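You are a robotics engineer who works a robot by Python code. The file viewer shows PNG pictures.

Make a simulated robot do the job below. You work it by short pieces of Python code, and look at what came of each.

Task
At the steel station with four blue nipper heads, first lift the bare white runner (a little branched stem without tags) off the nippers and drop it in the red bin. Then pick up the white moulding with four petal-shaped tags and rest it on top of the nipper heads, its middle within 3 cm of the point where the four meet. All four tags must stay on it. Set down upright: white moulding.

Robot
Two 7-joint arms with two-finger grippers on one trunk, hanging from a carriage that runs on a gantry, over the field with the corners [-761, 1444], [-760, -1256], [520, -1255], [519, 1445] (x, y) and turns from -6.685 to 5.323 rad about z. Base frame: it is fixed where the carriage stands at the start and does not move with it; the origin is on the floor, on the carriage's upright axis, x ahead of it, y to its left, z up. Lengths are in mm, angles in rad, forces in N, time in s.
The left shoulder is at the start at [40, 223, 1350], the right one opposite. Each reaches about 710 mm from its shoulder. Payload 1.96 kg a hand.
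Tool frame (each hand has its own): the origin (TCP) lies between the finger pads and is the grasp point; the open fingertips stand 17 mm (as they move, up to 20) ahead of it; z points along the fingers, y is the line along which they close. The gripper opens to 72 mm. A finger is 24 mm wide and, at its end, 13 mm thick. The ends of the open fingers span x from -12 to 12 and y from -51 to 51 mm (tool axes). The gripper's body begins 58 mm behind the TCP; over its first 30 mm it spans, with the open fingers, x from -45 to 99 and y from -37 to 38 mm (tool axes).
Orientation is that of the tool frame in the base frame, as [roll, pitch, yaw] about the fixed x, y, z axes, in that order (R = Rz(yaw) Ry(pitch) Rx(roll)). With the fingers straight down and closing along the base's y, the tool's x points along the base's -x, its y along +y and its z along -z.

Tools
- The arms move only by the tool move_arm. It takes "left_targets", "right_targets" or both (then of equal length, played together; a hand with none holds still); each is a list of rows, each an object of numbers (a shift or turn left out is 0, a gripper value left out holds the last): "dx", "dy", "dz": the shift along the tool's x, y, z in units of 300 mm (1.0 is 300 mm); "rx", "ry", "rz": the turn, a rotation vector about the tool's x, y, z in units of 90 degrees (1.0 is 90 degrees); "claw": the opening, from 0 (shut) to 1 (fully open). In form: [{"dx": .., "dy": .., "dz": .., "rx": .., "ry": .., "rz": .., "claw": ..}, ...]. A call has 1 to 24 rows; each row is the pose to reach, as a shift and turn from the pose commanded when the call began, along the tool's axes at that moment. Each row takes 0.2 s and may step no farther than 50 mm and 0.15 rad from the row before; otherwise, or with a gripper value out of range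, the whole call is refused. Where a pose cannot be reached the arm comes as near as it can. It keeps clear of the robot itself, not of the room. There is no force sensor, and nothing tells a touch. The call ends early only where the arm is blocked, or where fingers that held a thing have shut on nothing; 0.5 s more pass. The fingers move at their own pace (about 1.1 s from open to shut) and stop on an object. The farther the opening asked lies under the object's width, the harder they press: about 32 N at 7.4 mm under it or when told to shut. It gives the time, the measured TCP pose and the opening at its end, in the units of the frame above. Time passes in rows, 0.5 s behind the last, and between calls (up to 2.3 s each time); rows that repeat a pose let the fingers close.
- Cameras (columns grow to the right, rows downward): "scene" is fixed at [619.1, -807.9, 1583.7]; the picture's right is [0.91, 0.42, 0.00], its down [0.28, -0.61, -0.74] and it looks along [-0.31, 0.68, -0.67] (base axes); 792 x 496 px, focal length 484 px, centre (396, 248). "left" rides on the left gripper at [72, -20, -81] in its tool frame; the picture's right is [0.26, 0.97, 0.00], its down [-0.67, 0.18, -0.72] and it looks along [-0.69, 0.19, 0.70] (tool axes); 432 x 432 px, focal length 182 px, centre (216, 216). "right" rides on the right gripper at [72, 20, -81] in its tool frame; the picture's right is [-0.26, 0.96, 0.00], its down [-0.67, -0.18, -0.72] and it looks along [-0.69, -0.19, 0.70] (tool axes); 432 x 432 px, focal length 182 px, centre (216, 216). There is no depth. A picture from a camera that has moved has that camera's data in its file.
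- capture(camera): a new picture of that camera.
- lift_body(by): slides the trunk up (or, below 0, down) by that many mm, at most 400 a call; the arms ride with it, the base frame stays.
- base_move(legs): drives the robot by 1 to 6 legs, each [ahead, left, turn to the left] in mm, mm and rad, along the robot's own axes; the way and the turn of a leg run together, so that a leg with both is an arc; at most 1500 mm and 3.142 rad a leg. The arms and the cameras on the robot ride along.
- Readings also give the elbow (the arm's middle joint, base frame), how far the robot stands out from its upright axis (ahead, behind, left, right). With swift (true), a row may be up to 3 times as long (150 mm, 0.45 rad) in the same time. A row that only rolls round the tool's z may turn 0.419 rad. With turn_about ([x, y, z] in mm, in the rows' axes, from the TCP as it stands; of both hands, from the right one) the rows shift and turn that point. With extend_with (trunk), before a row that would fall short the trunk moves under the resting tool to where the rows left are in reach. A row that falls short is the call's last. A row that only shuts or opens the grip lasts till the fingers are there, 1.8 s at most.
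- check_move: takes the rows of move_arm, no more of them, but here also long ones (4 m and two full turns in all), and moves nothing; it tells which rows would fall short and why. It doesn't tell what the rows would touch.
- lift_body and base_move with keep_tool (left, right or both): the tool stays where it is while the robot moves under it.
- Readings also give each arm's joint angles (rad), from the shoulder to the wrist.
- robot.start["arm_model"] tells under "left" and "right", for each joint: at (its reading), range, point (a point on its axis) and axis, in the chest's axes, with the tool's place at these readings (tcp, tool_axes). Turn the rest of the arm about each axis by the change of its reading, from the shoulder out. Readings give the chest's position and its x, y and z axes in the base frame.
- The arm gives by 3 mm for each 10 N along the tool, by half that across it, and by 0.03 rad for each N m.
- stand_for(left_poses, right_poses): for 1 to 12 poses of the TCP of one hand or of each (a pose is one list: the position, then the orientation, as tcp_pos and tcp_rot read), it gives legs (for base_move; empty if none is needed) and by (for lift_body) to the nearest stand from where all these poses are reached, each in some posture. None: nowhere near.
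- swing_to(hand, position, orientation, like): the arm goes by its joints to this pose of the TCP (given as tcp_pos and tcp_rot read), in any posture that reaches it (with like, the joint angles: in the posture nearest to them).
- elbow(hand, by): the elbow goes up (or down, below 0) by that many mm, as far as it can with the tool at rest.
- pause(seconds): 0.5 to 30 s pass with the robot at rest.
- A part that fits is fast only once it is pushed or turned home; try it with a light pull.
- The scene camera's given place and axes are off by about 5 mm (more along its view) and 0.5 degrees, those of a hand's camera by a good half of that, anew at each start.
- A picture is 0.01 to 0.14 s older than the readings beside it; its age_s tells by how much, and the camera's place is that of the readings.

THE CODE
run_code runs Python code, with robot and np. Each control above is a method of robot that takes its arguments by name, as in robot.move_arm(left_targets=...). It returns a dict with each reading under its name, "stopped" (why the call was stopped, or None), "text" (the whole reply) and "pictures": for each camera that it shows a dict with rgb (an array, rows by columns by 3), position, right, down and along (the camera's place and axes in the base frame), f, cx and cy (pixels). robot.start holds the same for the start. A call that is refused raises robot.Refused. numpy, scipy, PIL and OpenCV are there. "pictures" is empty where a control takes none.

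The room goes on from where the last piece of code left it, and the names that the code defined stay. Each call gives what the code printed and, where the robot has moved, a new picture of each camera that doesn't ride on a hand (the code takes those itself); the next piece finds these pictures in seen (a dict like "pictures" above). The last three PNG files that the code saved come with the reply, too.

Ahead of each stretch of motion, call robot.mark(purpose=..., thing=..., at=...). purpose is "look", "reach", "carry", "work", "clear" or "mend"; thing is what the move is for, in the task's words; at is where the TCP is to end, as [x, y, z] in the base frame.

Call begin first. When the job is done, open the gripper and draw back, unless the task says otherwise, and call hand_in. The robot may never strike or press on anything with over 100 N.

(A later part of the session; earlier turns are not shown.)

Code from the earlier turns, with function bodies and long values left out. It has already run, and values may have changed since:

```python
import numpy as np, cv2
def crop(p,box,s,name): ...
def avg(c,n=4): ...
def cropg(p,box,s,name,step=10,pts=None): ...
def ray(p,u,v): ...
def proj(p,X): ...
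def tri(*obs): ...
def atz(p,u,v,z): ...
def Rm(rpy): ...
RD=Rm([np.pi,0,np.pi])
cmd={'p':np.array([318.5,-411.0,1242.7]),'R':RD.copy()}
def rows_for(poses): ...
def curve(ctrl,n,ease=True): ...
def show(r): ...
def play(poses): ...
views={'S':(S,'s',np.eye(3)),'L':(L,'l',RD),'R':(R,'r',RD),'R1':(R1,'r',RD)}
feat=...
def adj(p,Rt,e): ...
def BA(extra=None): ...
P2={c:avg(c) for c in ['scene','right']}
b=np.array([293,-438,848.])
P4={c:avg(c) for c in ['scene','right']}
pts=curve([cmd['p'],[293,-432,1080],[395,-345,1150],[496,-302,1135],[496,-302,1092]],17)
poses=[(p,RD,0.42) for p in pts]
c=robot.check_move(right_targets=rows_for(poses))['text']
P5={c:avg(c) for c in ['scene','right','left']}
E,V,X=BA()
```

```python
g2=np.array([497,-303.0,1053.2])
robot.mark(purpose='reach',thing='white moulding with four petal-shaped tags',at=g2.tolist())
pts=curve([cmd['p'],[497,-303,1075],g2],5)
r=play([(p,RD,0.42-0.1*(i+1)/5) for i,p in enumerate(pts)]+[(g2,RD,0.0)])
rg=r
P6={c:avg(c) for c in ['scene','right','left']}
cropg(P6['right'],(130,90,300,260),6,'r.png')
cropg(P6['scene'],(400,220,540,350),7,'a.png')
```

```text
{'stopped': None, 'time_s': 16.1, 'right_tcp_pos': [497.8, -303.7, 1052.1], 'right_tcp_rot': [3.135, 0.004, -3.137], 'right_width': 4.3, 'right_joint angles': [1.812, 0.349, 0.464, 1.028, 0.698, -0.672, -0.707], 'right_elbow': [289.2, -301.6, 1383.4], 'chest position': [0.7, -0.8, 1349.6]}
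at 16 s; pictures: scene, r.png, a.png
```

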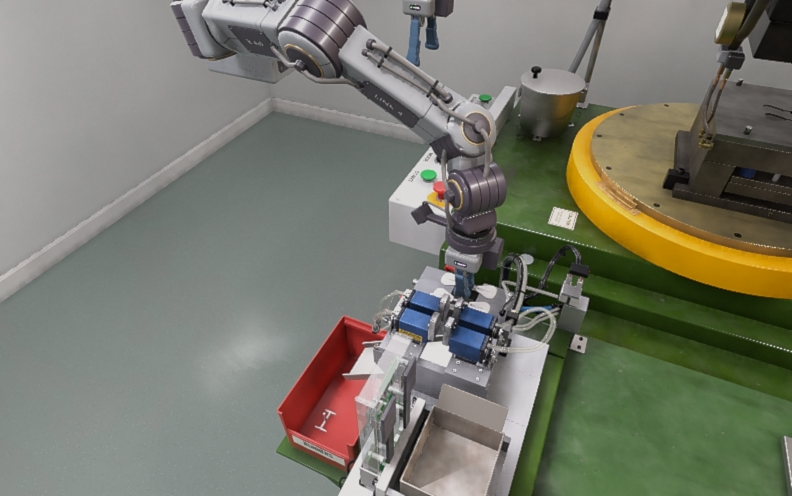

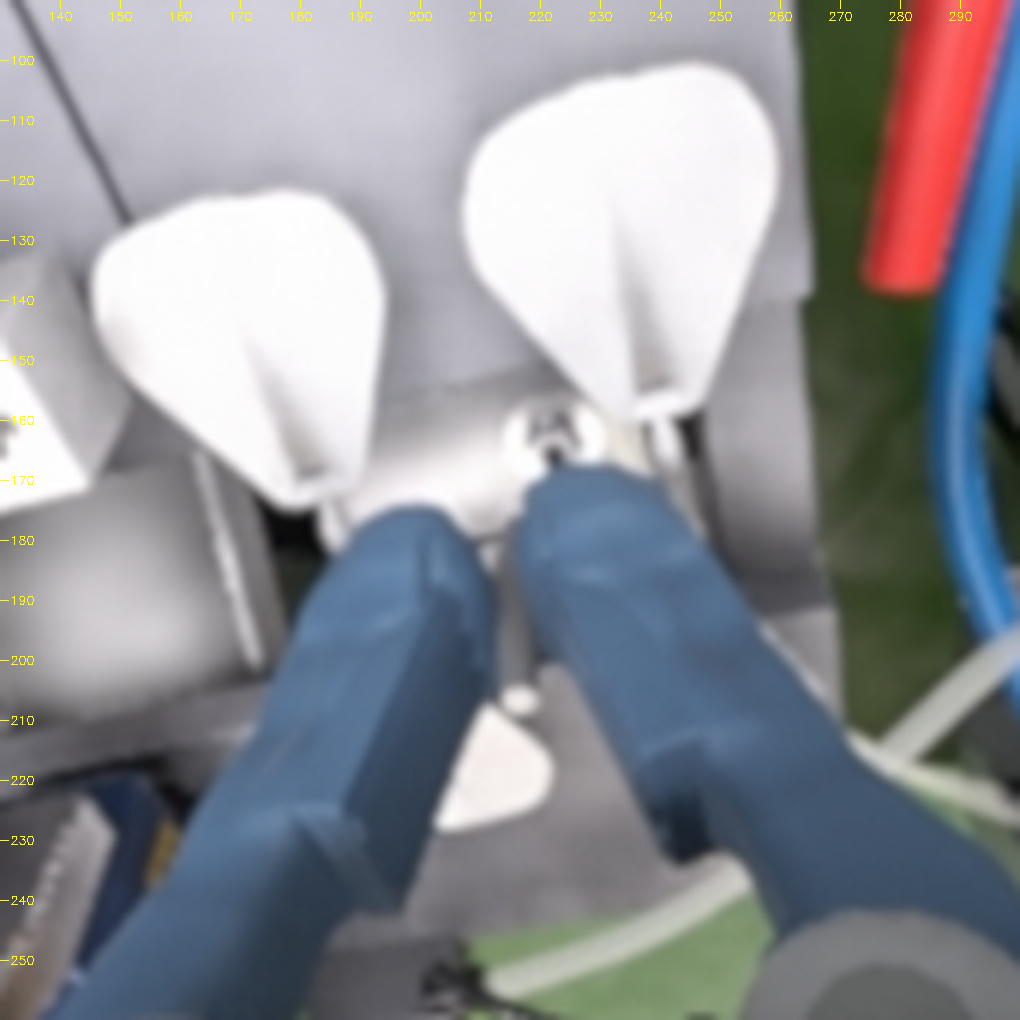

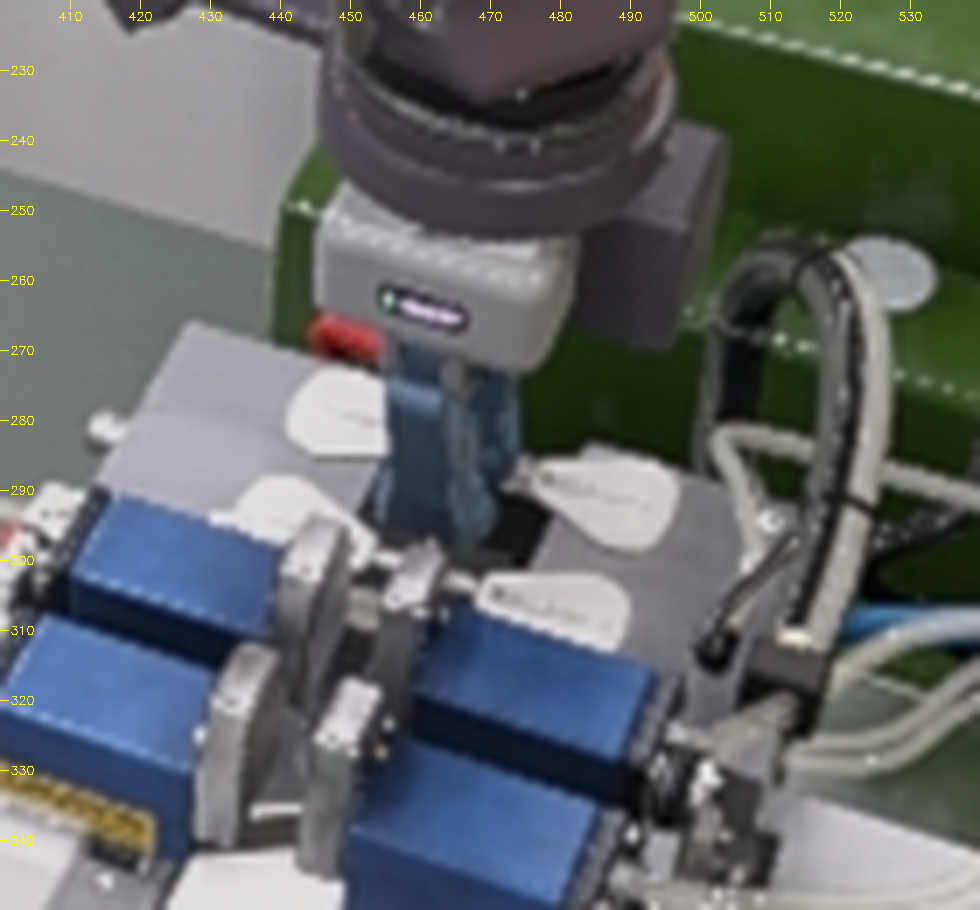

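```python
robot.mark(purpose='carry',thing='white moulding with four petal-shaped tags',at=[498,-391,1107])
up=[cmd['p']+d for d in ([0,0.8,4],[0,1.8,13],[0,2.2,27])]
pts=curve([up[-1],[497,-300.8,1140],[497.5,-391,1142],[497.5,-391,1118]],9,ease=False)
pts=list(pts[:-1])+[0.3*pts[-2]+0.7*pts[-1],pts[-1]]
poses=[(p,RD,0.0) for p in up+pts]
print(np.round([p[0] for p in poses]))
r=play(poses)
P7={c:avg(c) for c in ['scene','right','left']}
cropg(P7['right'],(130,90,300,260),6,'r.png')
cropg(P7['scene'],(390,240,520,370),8,'a.png')
cropg(P7['left'],(0,105,110,230),8,'l.png')
```

```text
[[ 497. -302. 1057.]
 [ 497. -301. 1066.]
 [ 497. -301. 1080.]
 [ 497. -302. 1096.]
 [ 497. -305. 1112.]
 [ 497. -312. 1126.]
 [ 497. -324. 1136.]
 [ 497. -339. 1141.]
 [ 497. -355. 1141.]
 [ 497. -371. 1139.]
 [ 497. -385. 1132.]
 [ 497. -389. 1122.]
 [ 498. -391. 1118.]]
{'stopped': None, 'time_s': 19.2, 'right_tcp_pos': [497.1, -392.0, 1117.1], 'right_tcp_rot': [3.135, 0.004, -3.139], 'right_width': 4.3, 'right_joint angles': [1.925, 0.442, 0.316, 0.897, 0.742, -0.885, -0.927], 'right_elbow': [272.7, -326.5, 1409.4], 'chest position': [0.7, -0.8, 1350.1]}
at 19 s; pictures: scene, r.png, a.png, l.png
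```

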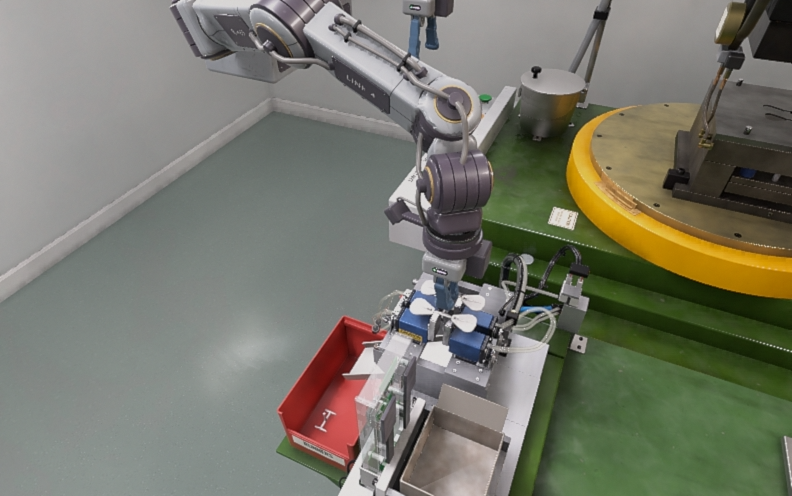

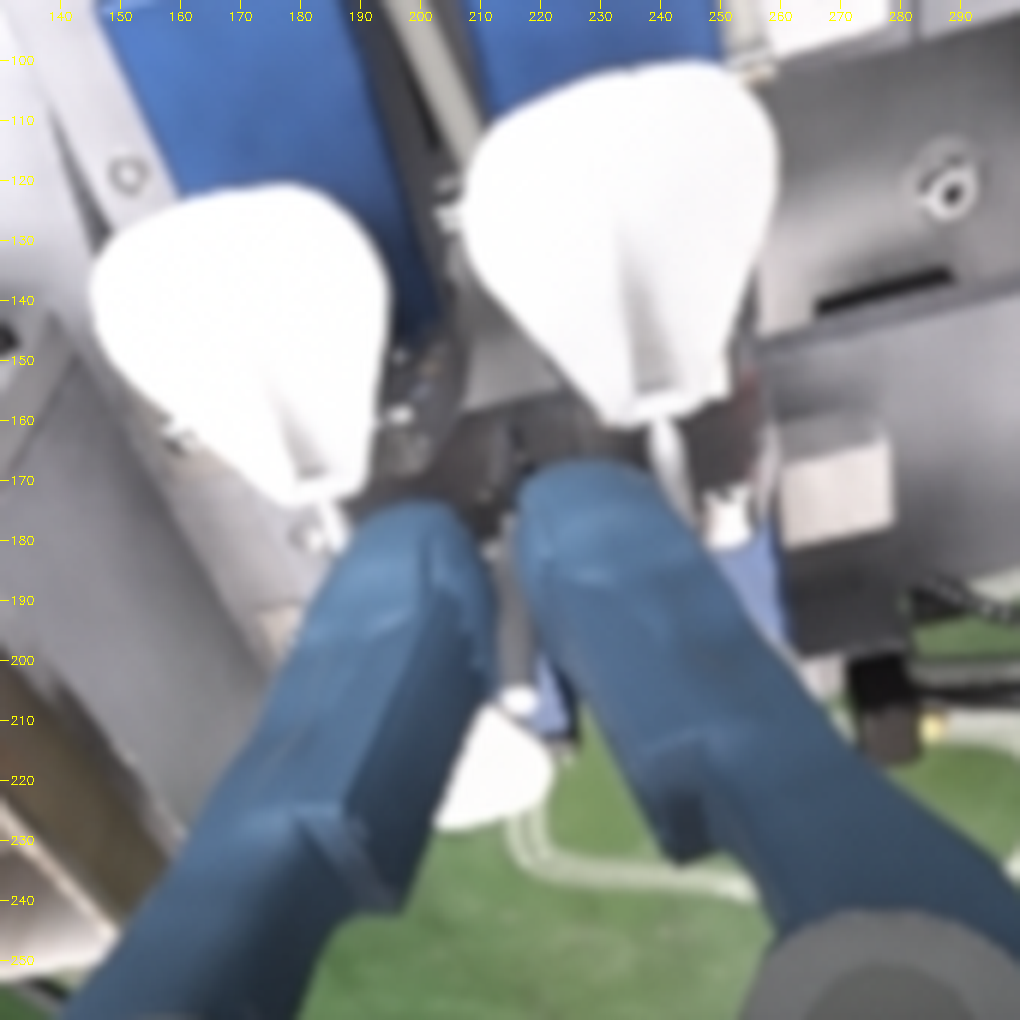

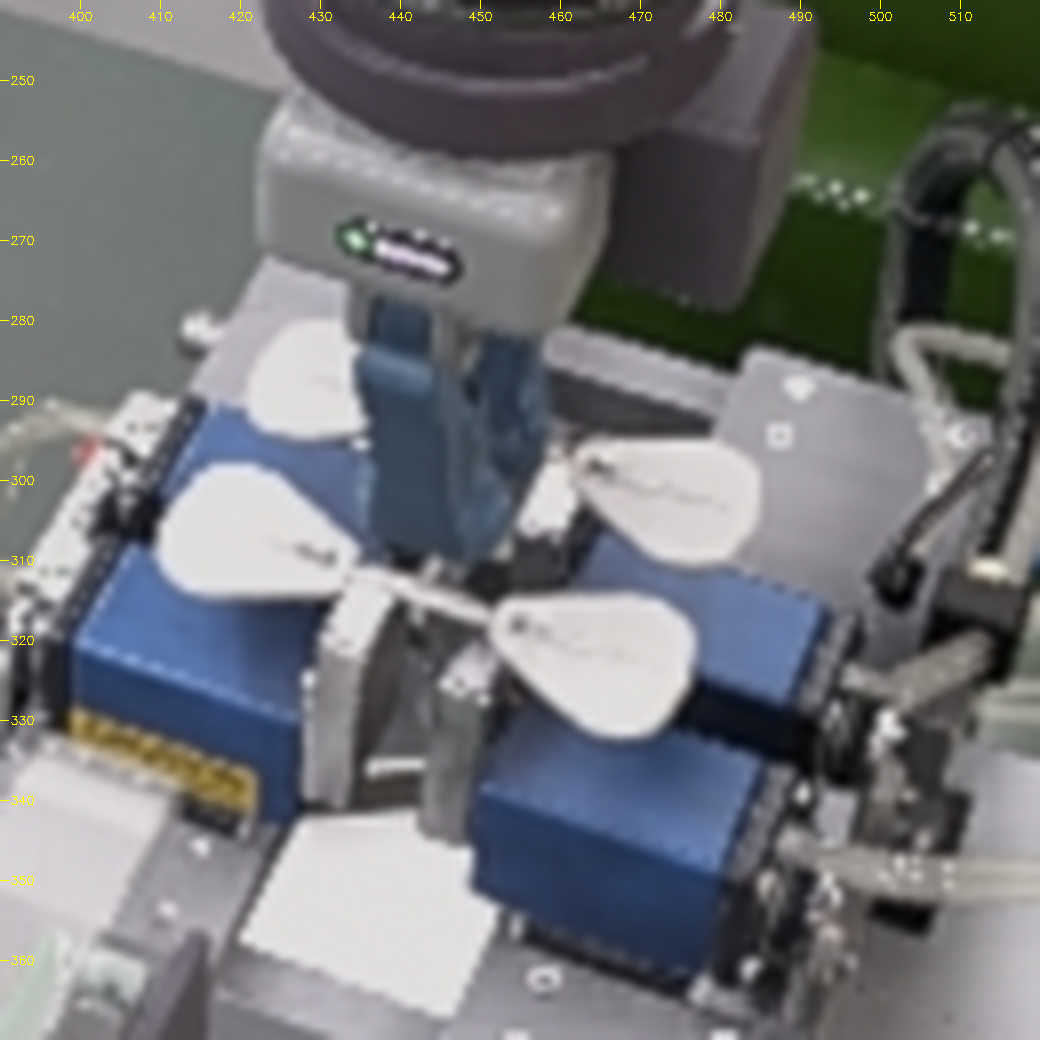

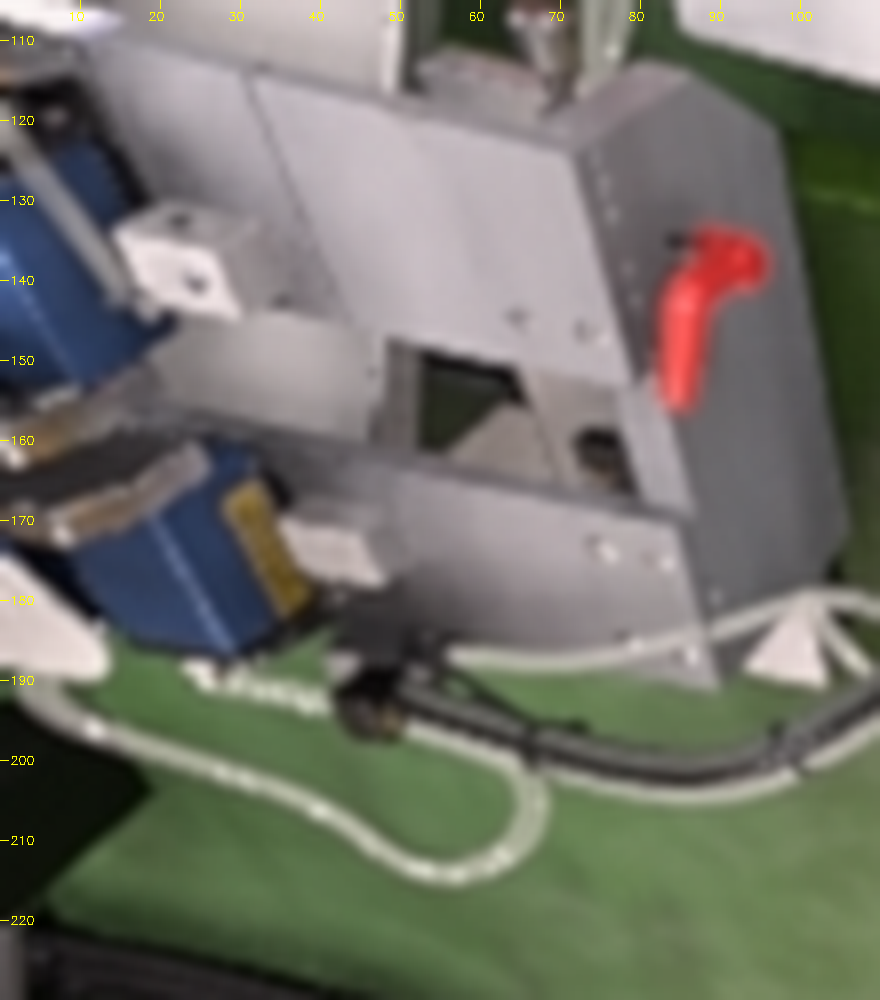

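```python
R7=adj(P7['right'],RD,E['r']);R6=adj(P6['right'],RD,E['r'])
print('NL root',tri((R7,183.2,172.7),(V['S'],434.7,310.8)))
print('NL hole',tri((R7,181.3,168.7),(V['S'],431.3,309.5)))
for n,uv in dict(NLr=(434.7,310.8),NRr=(451.5,317.3),FRr=(461.7,297.3),NRh=(454.5,318.2),FRh=(464.3,298.2)).items(): print(n,atz(V['S'],*uv,1091.3))
print('table screws',tri((V['S'],490,288.3),(V['L'],82.7,175)),tri((V['S'],487.3,294.3),(V['L'],75.8,173.7)))
print('table corner',tri((V['S'],427.3,266),(V['L'],71,124.5),(V['R5'],238.5,12.5)))
print('table corner2',tri((V['S'],484,283.3),(V['L'],84.5,170)))
print('table corner3',tri((V['R1'],341,66.5),(V['L'],79,153),(V['R5'],253,120.5),(R6,265,139)))
print('jaws',np.mean([X[k] for k in ['jnl','jfl','jnr','jfr']],0))
q=dict(V['S']);q['rgb']=P7['scene']['rgb']
cropg(q,(420,285,480,335),16,'a.png',pts=[X[k] for k in ['jnl','jfl','jnr','jfr']])
```

```text
NL root (array([ 485.1, -411.4, 1093. ]), [[1.8, 1.5], [-1.1, 0.3]])
NL hole (array([ 480.9, -411.4, 1093.9]), [[1.1, 0.9], [-0.7, 0.2]])
NLr [ 485.7 -408.9 1091.3]
NRr [ 509.7 -410.  1091.3]
FRr [ 510.2 -371.4 1091.3]
NRh [ 513.8 -409.8 1091.3]
FRh [ 513.9 -371.5 1091.3]
table screws (array([ 529.1, -274.6, 1023.4]), [[0.2, -0.1], [-0.1, -0.1]]) (array([ 529.2, -288.4, 1023.4]), [[0.3, -0.1], [-0.2, -0.2]])
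table corner (array([ 419.6, -269.4, 1023.3]), [[-0.4, -0.0], [0.1, 0.1], [0.1, 0.9]])
table corner2 (array([ 516.3, -268.2, 1022.5]), [[-0.5, 0.2], [0.2, 0.4]])
table corner3 (array([ 475.9, -268.7, 1024.3]), [[-0.1, -0.7], [0.2, 0.7], [-0.6, 0.0], [0.0, -1.1]])
jaws [ 497.28795048 -390.87998886 1079.60046447]
at 19 s; pictures: a.png
```

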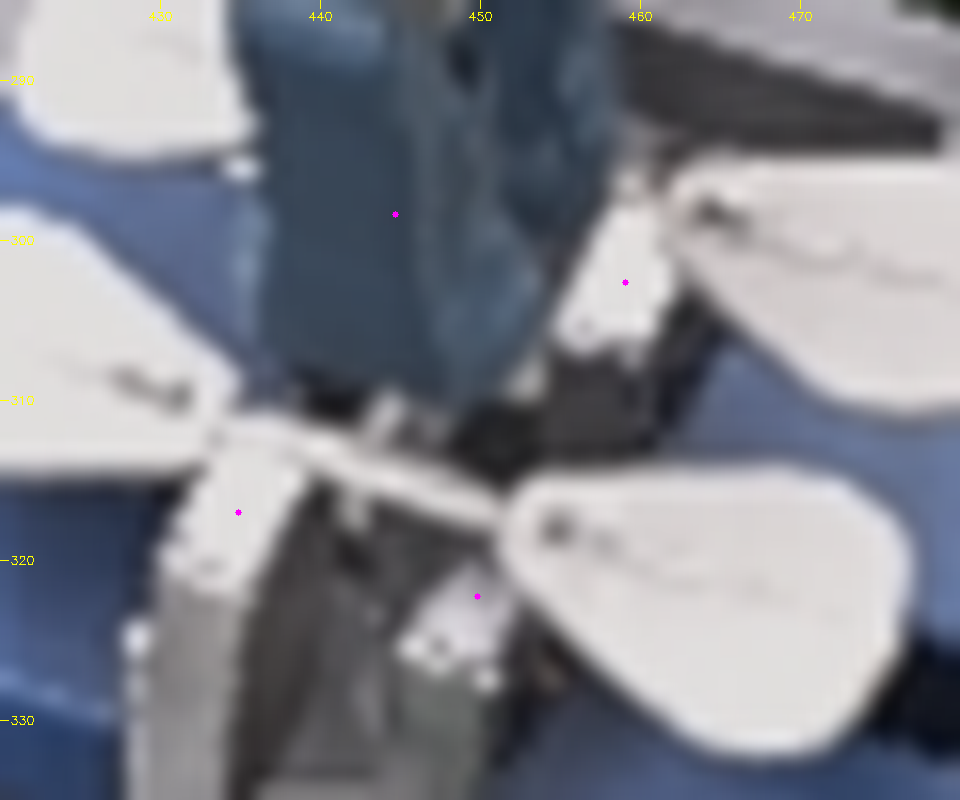

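```python
t=np.array([497.5,-390.7,1108.7])
robot.mark(purpose='carry',thing='white moulding with four petal-shaped tags',at=t.tolist())
p0=cmd['p'].copy()
r=play([(p0+(t-p0)*s,RD,0.0) for s in (0.35,0.68,0.9,1.0)])
P8={c:avg(c) for c in ['scene','right']}
cropg(P8['right'],(130,90,300,260),6,'r.png')
q=dict(V['S']);q['rgb']=P8['scene']['rgb']
cropg(q,(420,285,480,335),16,'a.png',pts=[X[k] for k in ['jnl','jfl','jnr','jfr','rjn']])
q['rgb']=P2['scene']['rgb']
cropg(q,(420,285,480,335),16,'b.png',pts=[X[k] for k in ['jnl','jfl','jnr','jfr','rjn']])
```

```text
{'stopped': None, 'time_s': 20.2, 'right_tcp_pos': [496.1, -389.3, 1108.8], 'right_tcp_rot': [3.135, 0.004, -3.139], 'right_width': 4.3, 'right_joint angles': [1.901, 0.442, 0.325, 0.89, 0.728, -0.873, -0.918], 'right_elbow': [272.9, -321.8, 1403.0], 'chest position': [0.7, -0.9, 1350.1]}
at 20 s; pictures: scene, r.png, a.png, b.png
```

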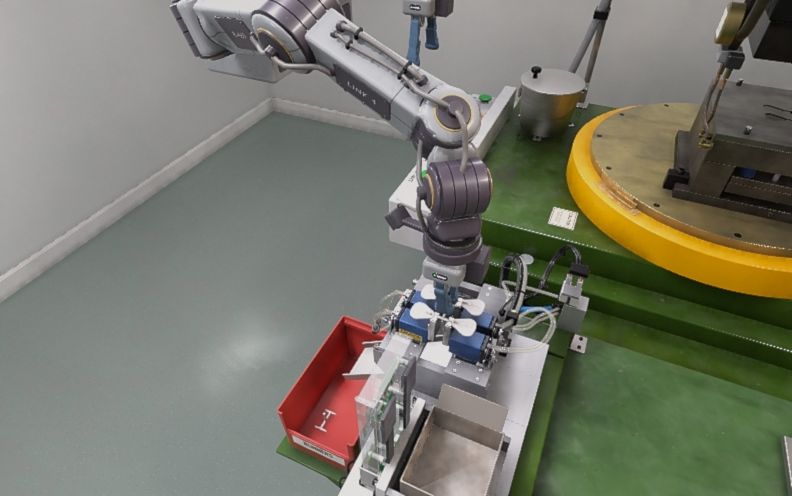

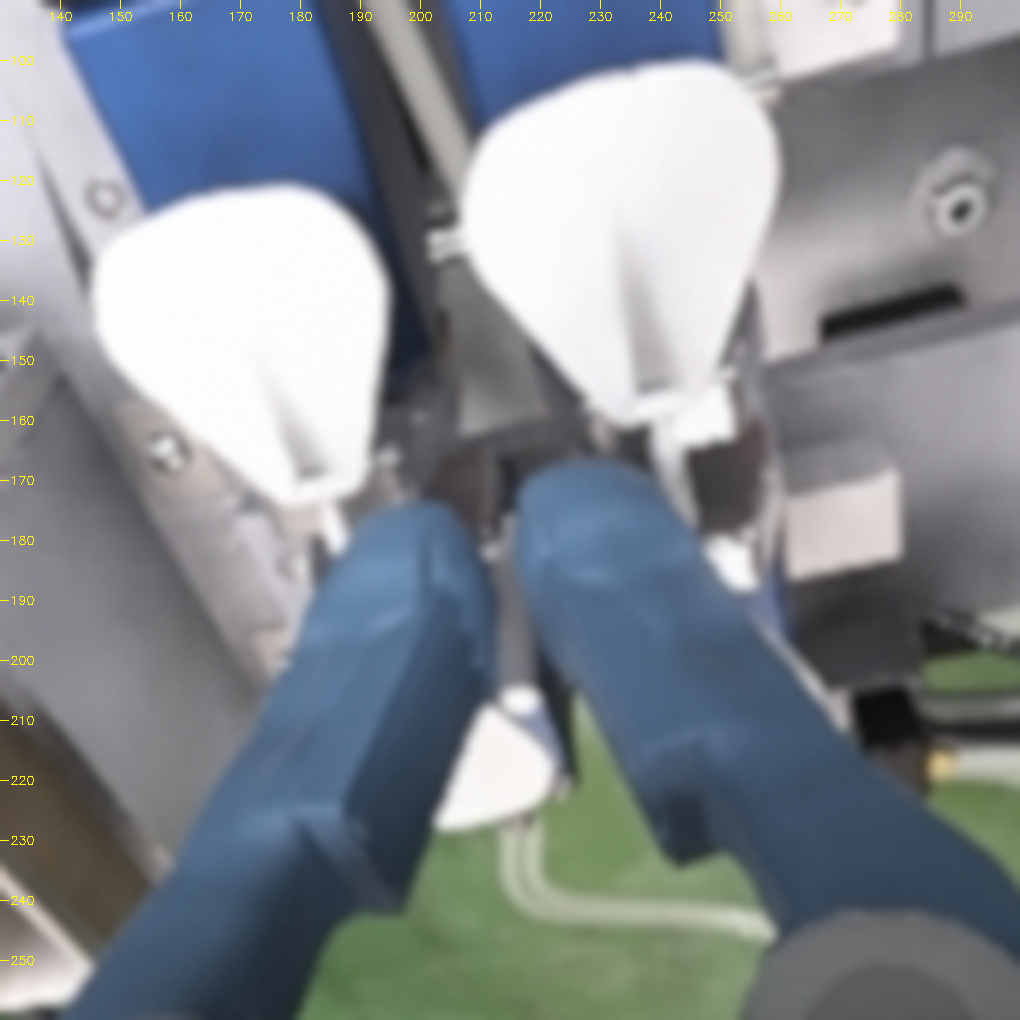

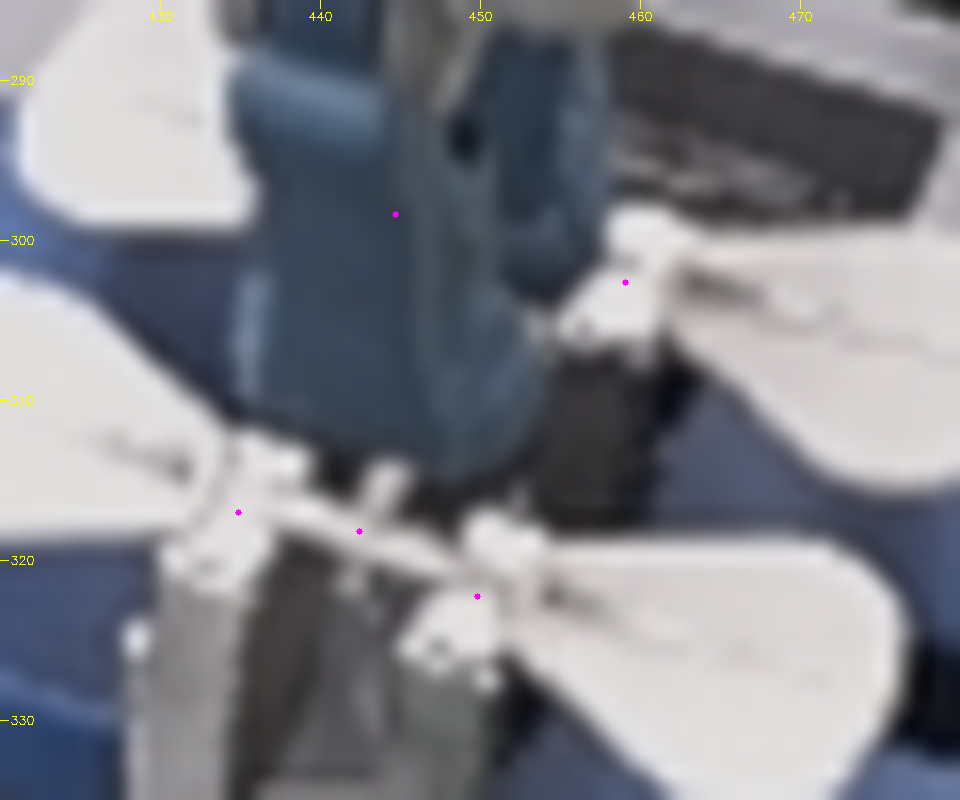

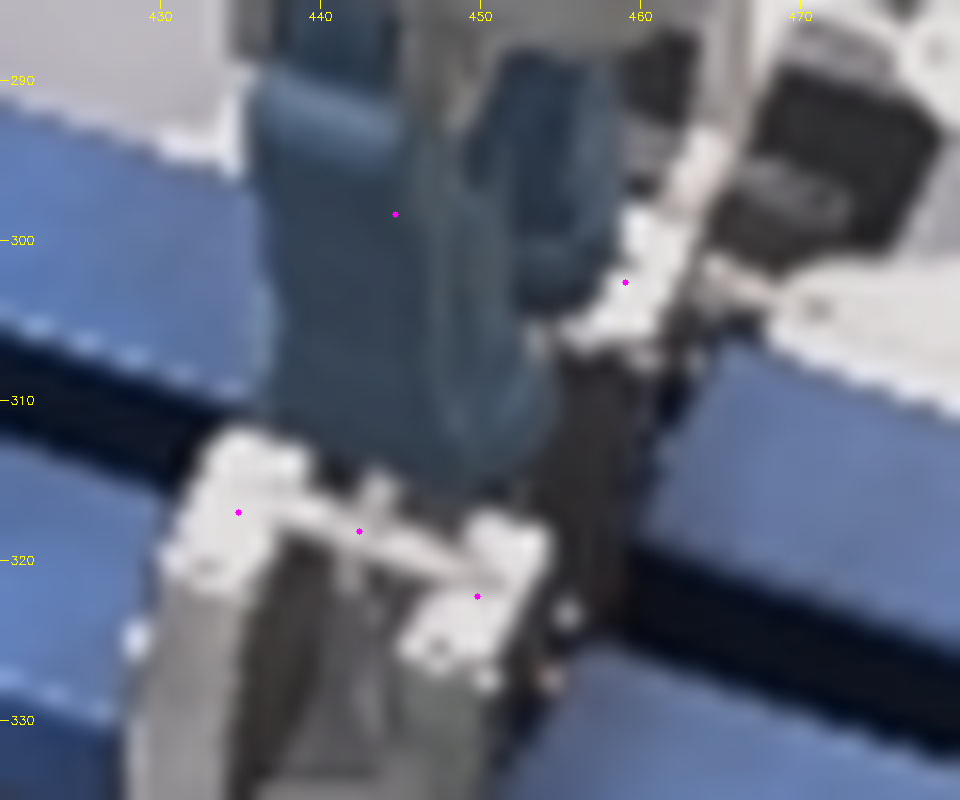

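```python
robot.mark(purpose='clear',thing='white moulding with four petal-shaped tags',at=[450,-392,1205])
r=play([(t,RD,0.45)])
P9={c:avg(c) for c in ['scene','right']}
cropg(P9['right'],(130,90,300,260),6,'r.png')
cropg(P9['scene'],(390,240,520,370),8,'a.png')
```

```text
{'stopped': None, 'time_s': 21.0, 'right_tcp_pos': [496.4, -389.3, 1108.3], 'right_tcp_rot': [3.135, 0.004, -3.137], 'right_width': 32.2, 'right_joint angles': [1.899, 0.442, 0.325, 0.888, 0.728, -0.871, -0.916], 'right_elbow': [272.9, -321.8, 1403.0], 'chest position': [0.8, -0.8, 1350.1]}
at 21 s; pictures: scene, r.png, a.png
```

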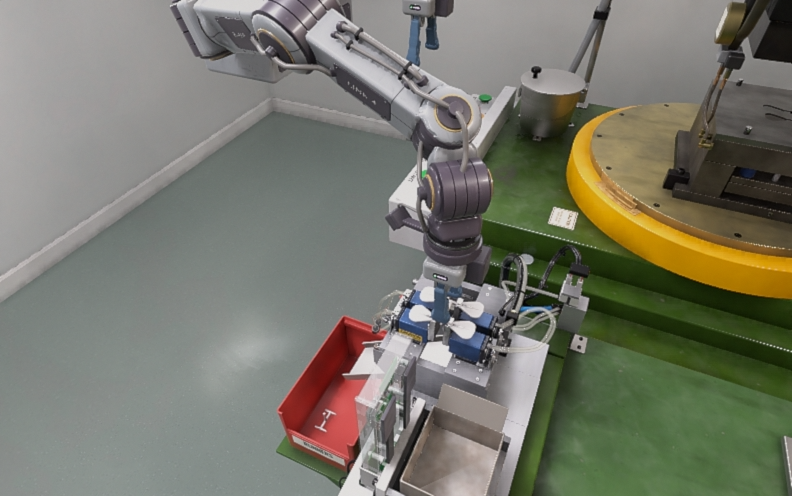

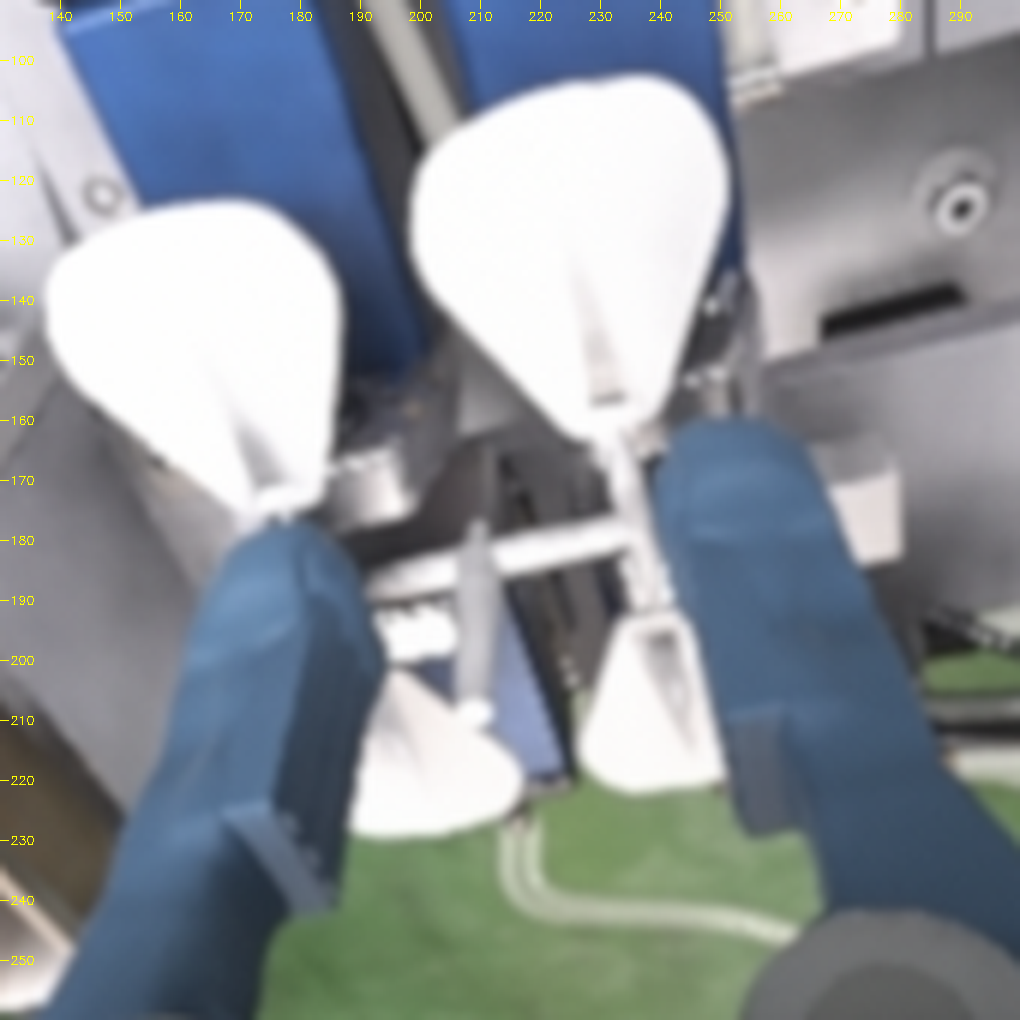

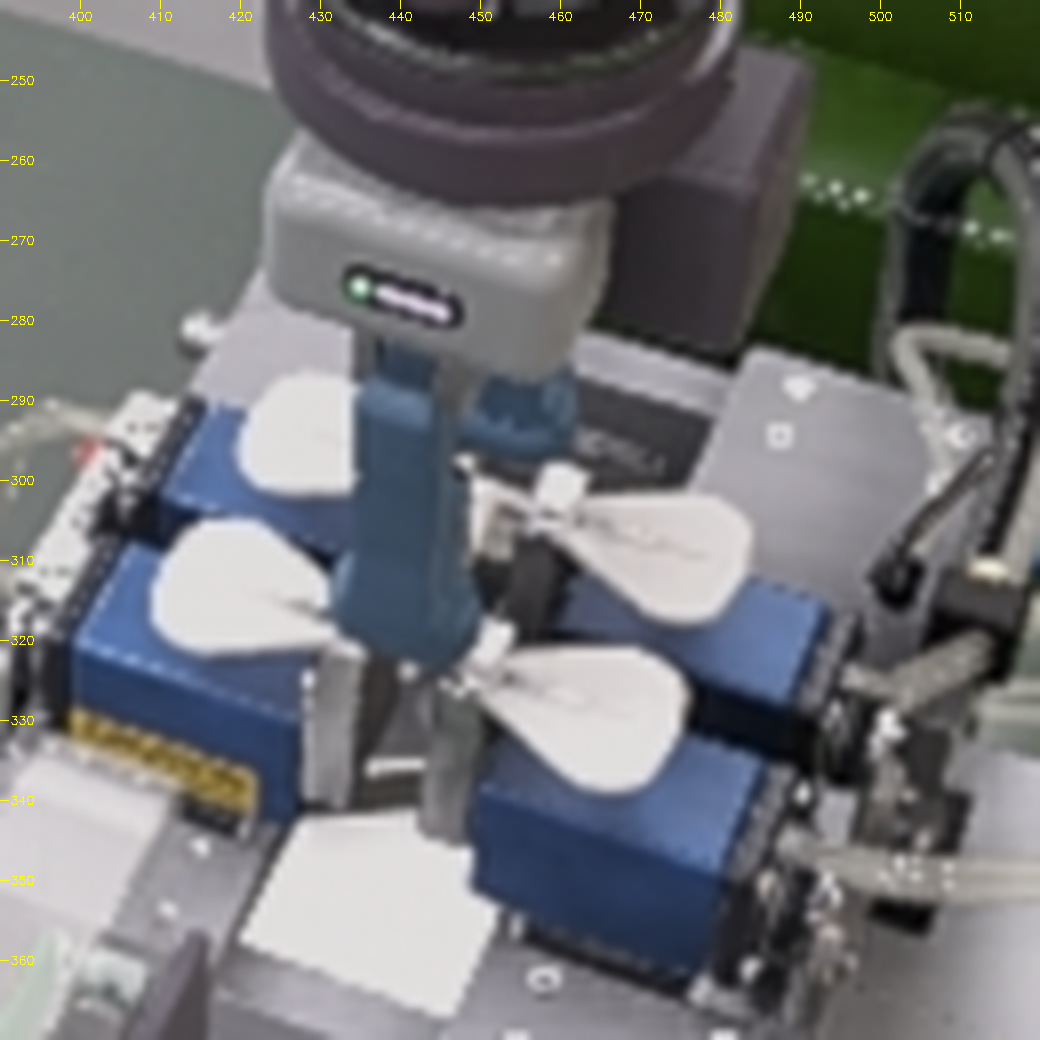

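```python
e=np.array([445,-390.7,1210.])
robot.mark(purpose='clear',thing='white moulding with four petal-shaped tags',at=e.tolist())
up=[cmd['p']+[0,0,d] for d in (6,18,34)]
pts=curve([up[-1],[497.5,-390.7,1190],e],20,ease=False)[[4,9,13,17,19]]
poses=[(p,RD,0.45) for p in up]+[(p,RD,0.45+0.55*(i+1)/5) for i,p in enumerate(pts)]
r=play(poses)
P10={c:avg(c) for c in ['scene','right']}
cropg(P10['right'],(160,100,280,220),8,'r.png')
cropg(P10['scene'],(395,270,495,360),10,'a.png')
```

```text
{'stopped': None, 'time_s': 23.1, 'right_tcp_pos': [446.7, -388.8, 1208.7], 'right_tcp_rot': [-3.14, 0.001, -3.139], 'right_width': 72.0, 'right_joint angles': [2.354, 0.529, 0.26, 1.304, 0.911, -0.836, -0.962], 'right_elbow': [221.8, -348.0, 1494.3], 'chest position': [0.7, -0.8, 1350.1]}
at 23 s; pictures: scene, r.png, a.png
```

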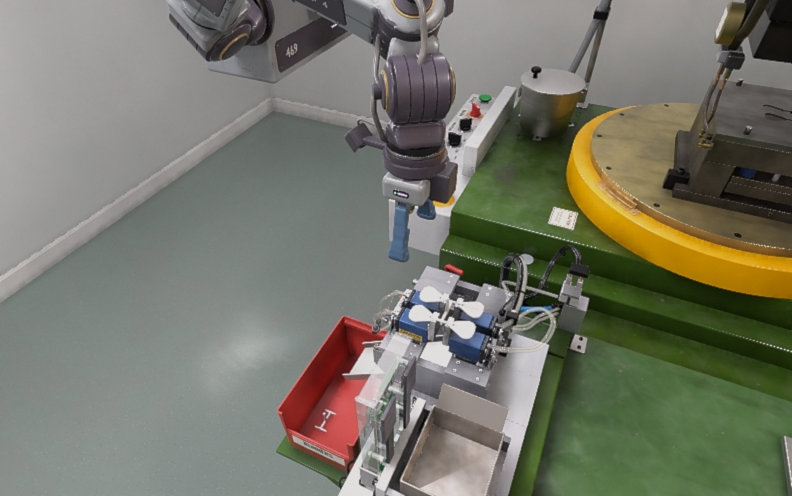

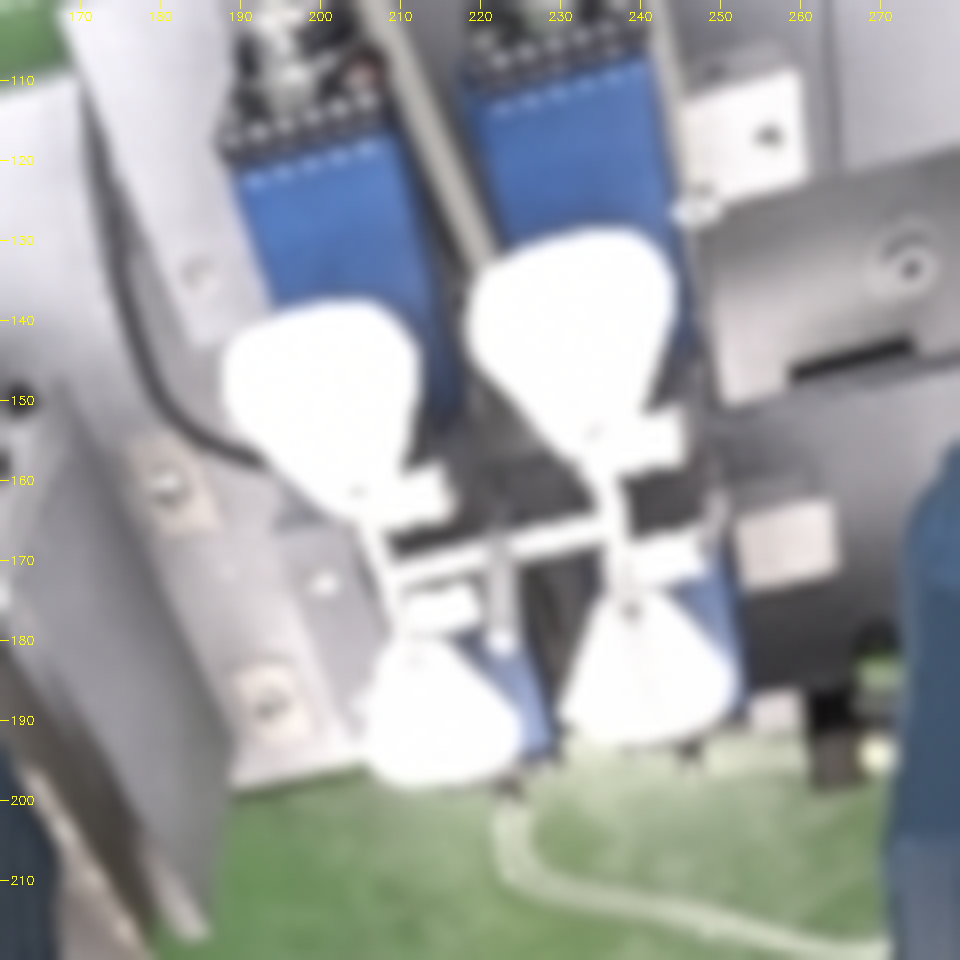

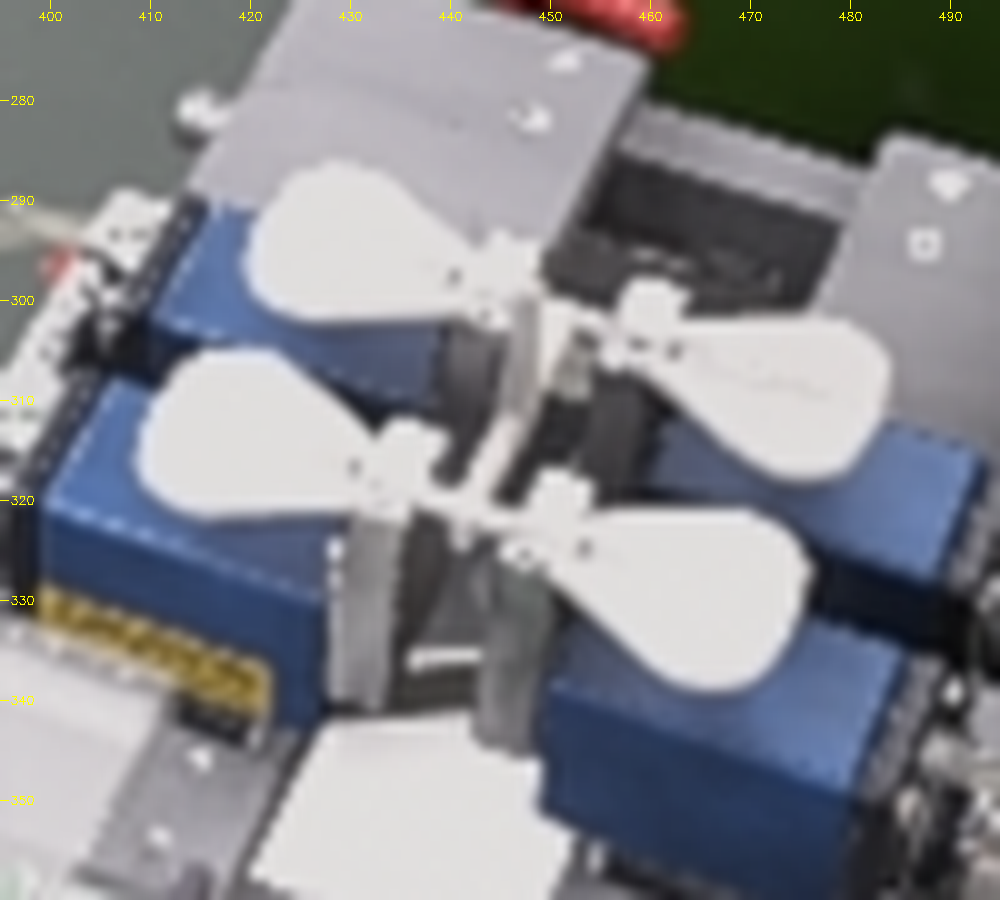

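```python
RA=adj(P10['right'],RD,E['r'])
top=tri((RA,222.8,180),(V['S'],447.7,298));print('top',top)
H=[tri((RA,*a),(V['S'],*b_)) for a,b_ in [((204.7,161.4),(430.5,316.7)),((234.4,154),(440.5,297.7)),((212,182.2),(453.4,324.8)),((238.9,176.2),(462.4,305))]]
for h in H:print(h)
c=np.mean([h[0] for h in H],0);print('centre',c,'offset',c-np.mean([X[k] for k in ['jnl','jfl','jnr','jfr']],0))
now=avg('scene')
def cen(p,box):
    a=p['rgb'][box[1]:box[3],box[0]:box[2]].min(2)>175
    y,x=np.nonzero(a);return round(x.mean()+box[0],2),round(y.mean()+box[1],2),a.sum()
for p in (P9['scene'],P10['scene'],now):print(cen(p,(456,319,479,341)),cen(p,(406,303,427,323)))
```

```text
top (array([ 497.1, -396.8, 1108.6]), [[0.8, 0.7], [-0.9, 0.4]])
(array([ 481.5, -415.7, 1083.9]), [[0.8, 0.7], [-0.9, 0.3]])
(array([ 481.4, -378.4, 1083.4]), [[0.8, 0.7], [-0.8, 0.4]])
(array([ 513.8, -415.5, 1083.4]), [[0.7, 0.5], [-0.8, 0.4]])
(array([ 513.3, -378.5, 1083.5]), [[0.6, 0.5], [-0.7, 0.4]])
centre [ 497.5   -397.025 1083.55 ] offset [ 0.21204952 -6.14501114  3.94953553]
(np.float64(464.88), np.float64(328.73), np.int64(284)) (np.float64(418.02), np.float64(313.13), np.int64(248))
(np.float64(464.9), np.float64(328.72), np.int64(292)) (np.float64(417.98), np.float64(313.06), np.int64(251))
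(np.float64(464.86), np.float64(328.73), np.int64(291)) (np.float64(417.98), np.float64(313.06), np.int64(251))
at 23 s; pictures: none, as the robot has not moved
```

Request:
hand_in()

```text
Handed in.
```

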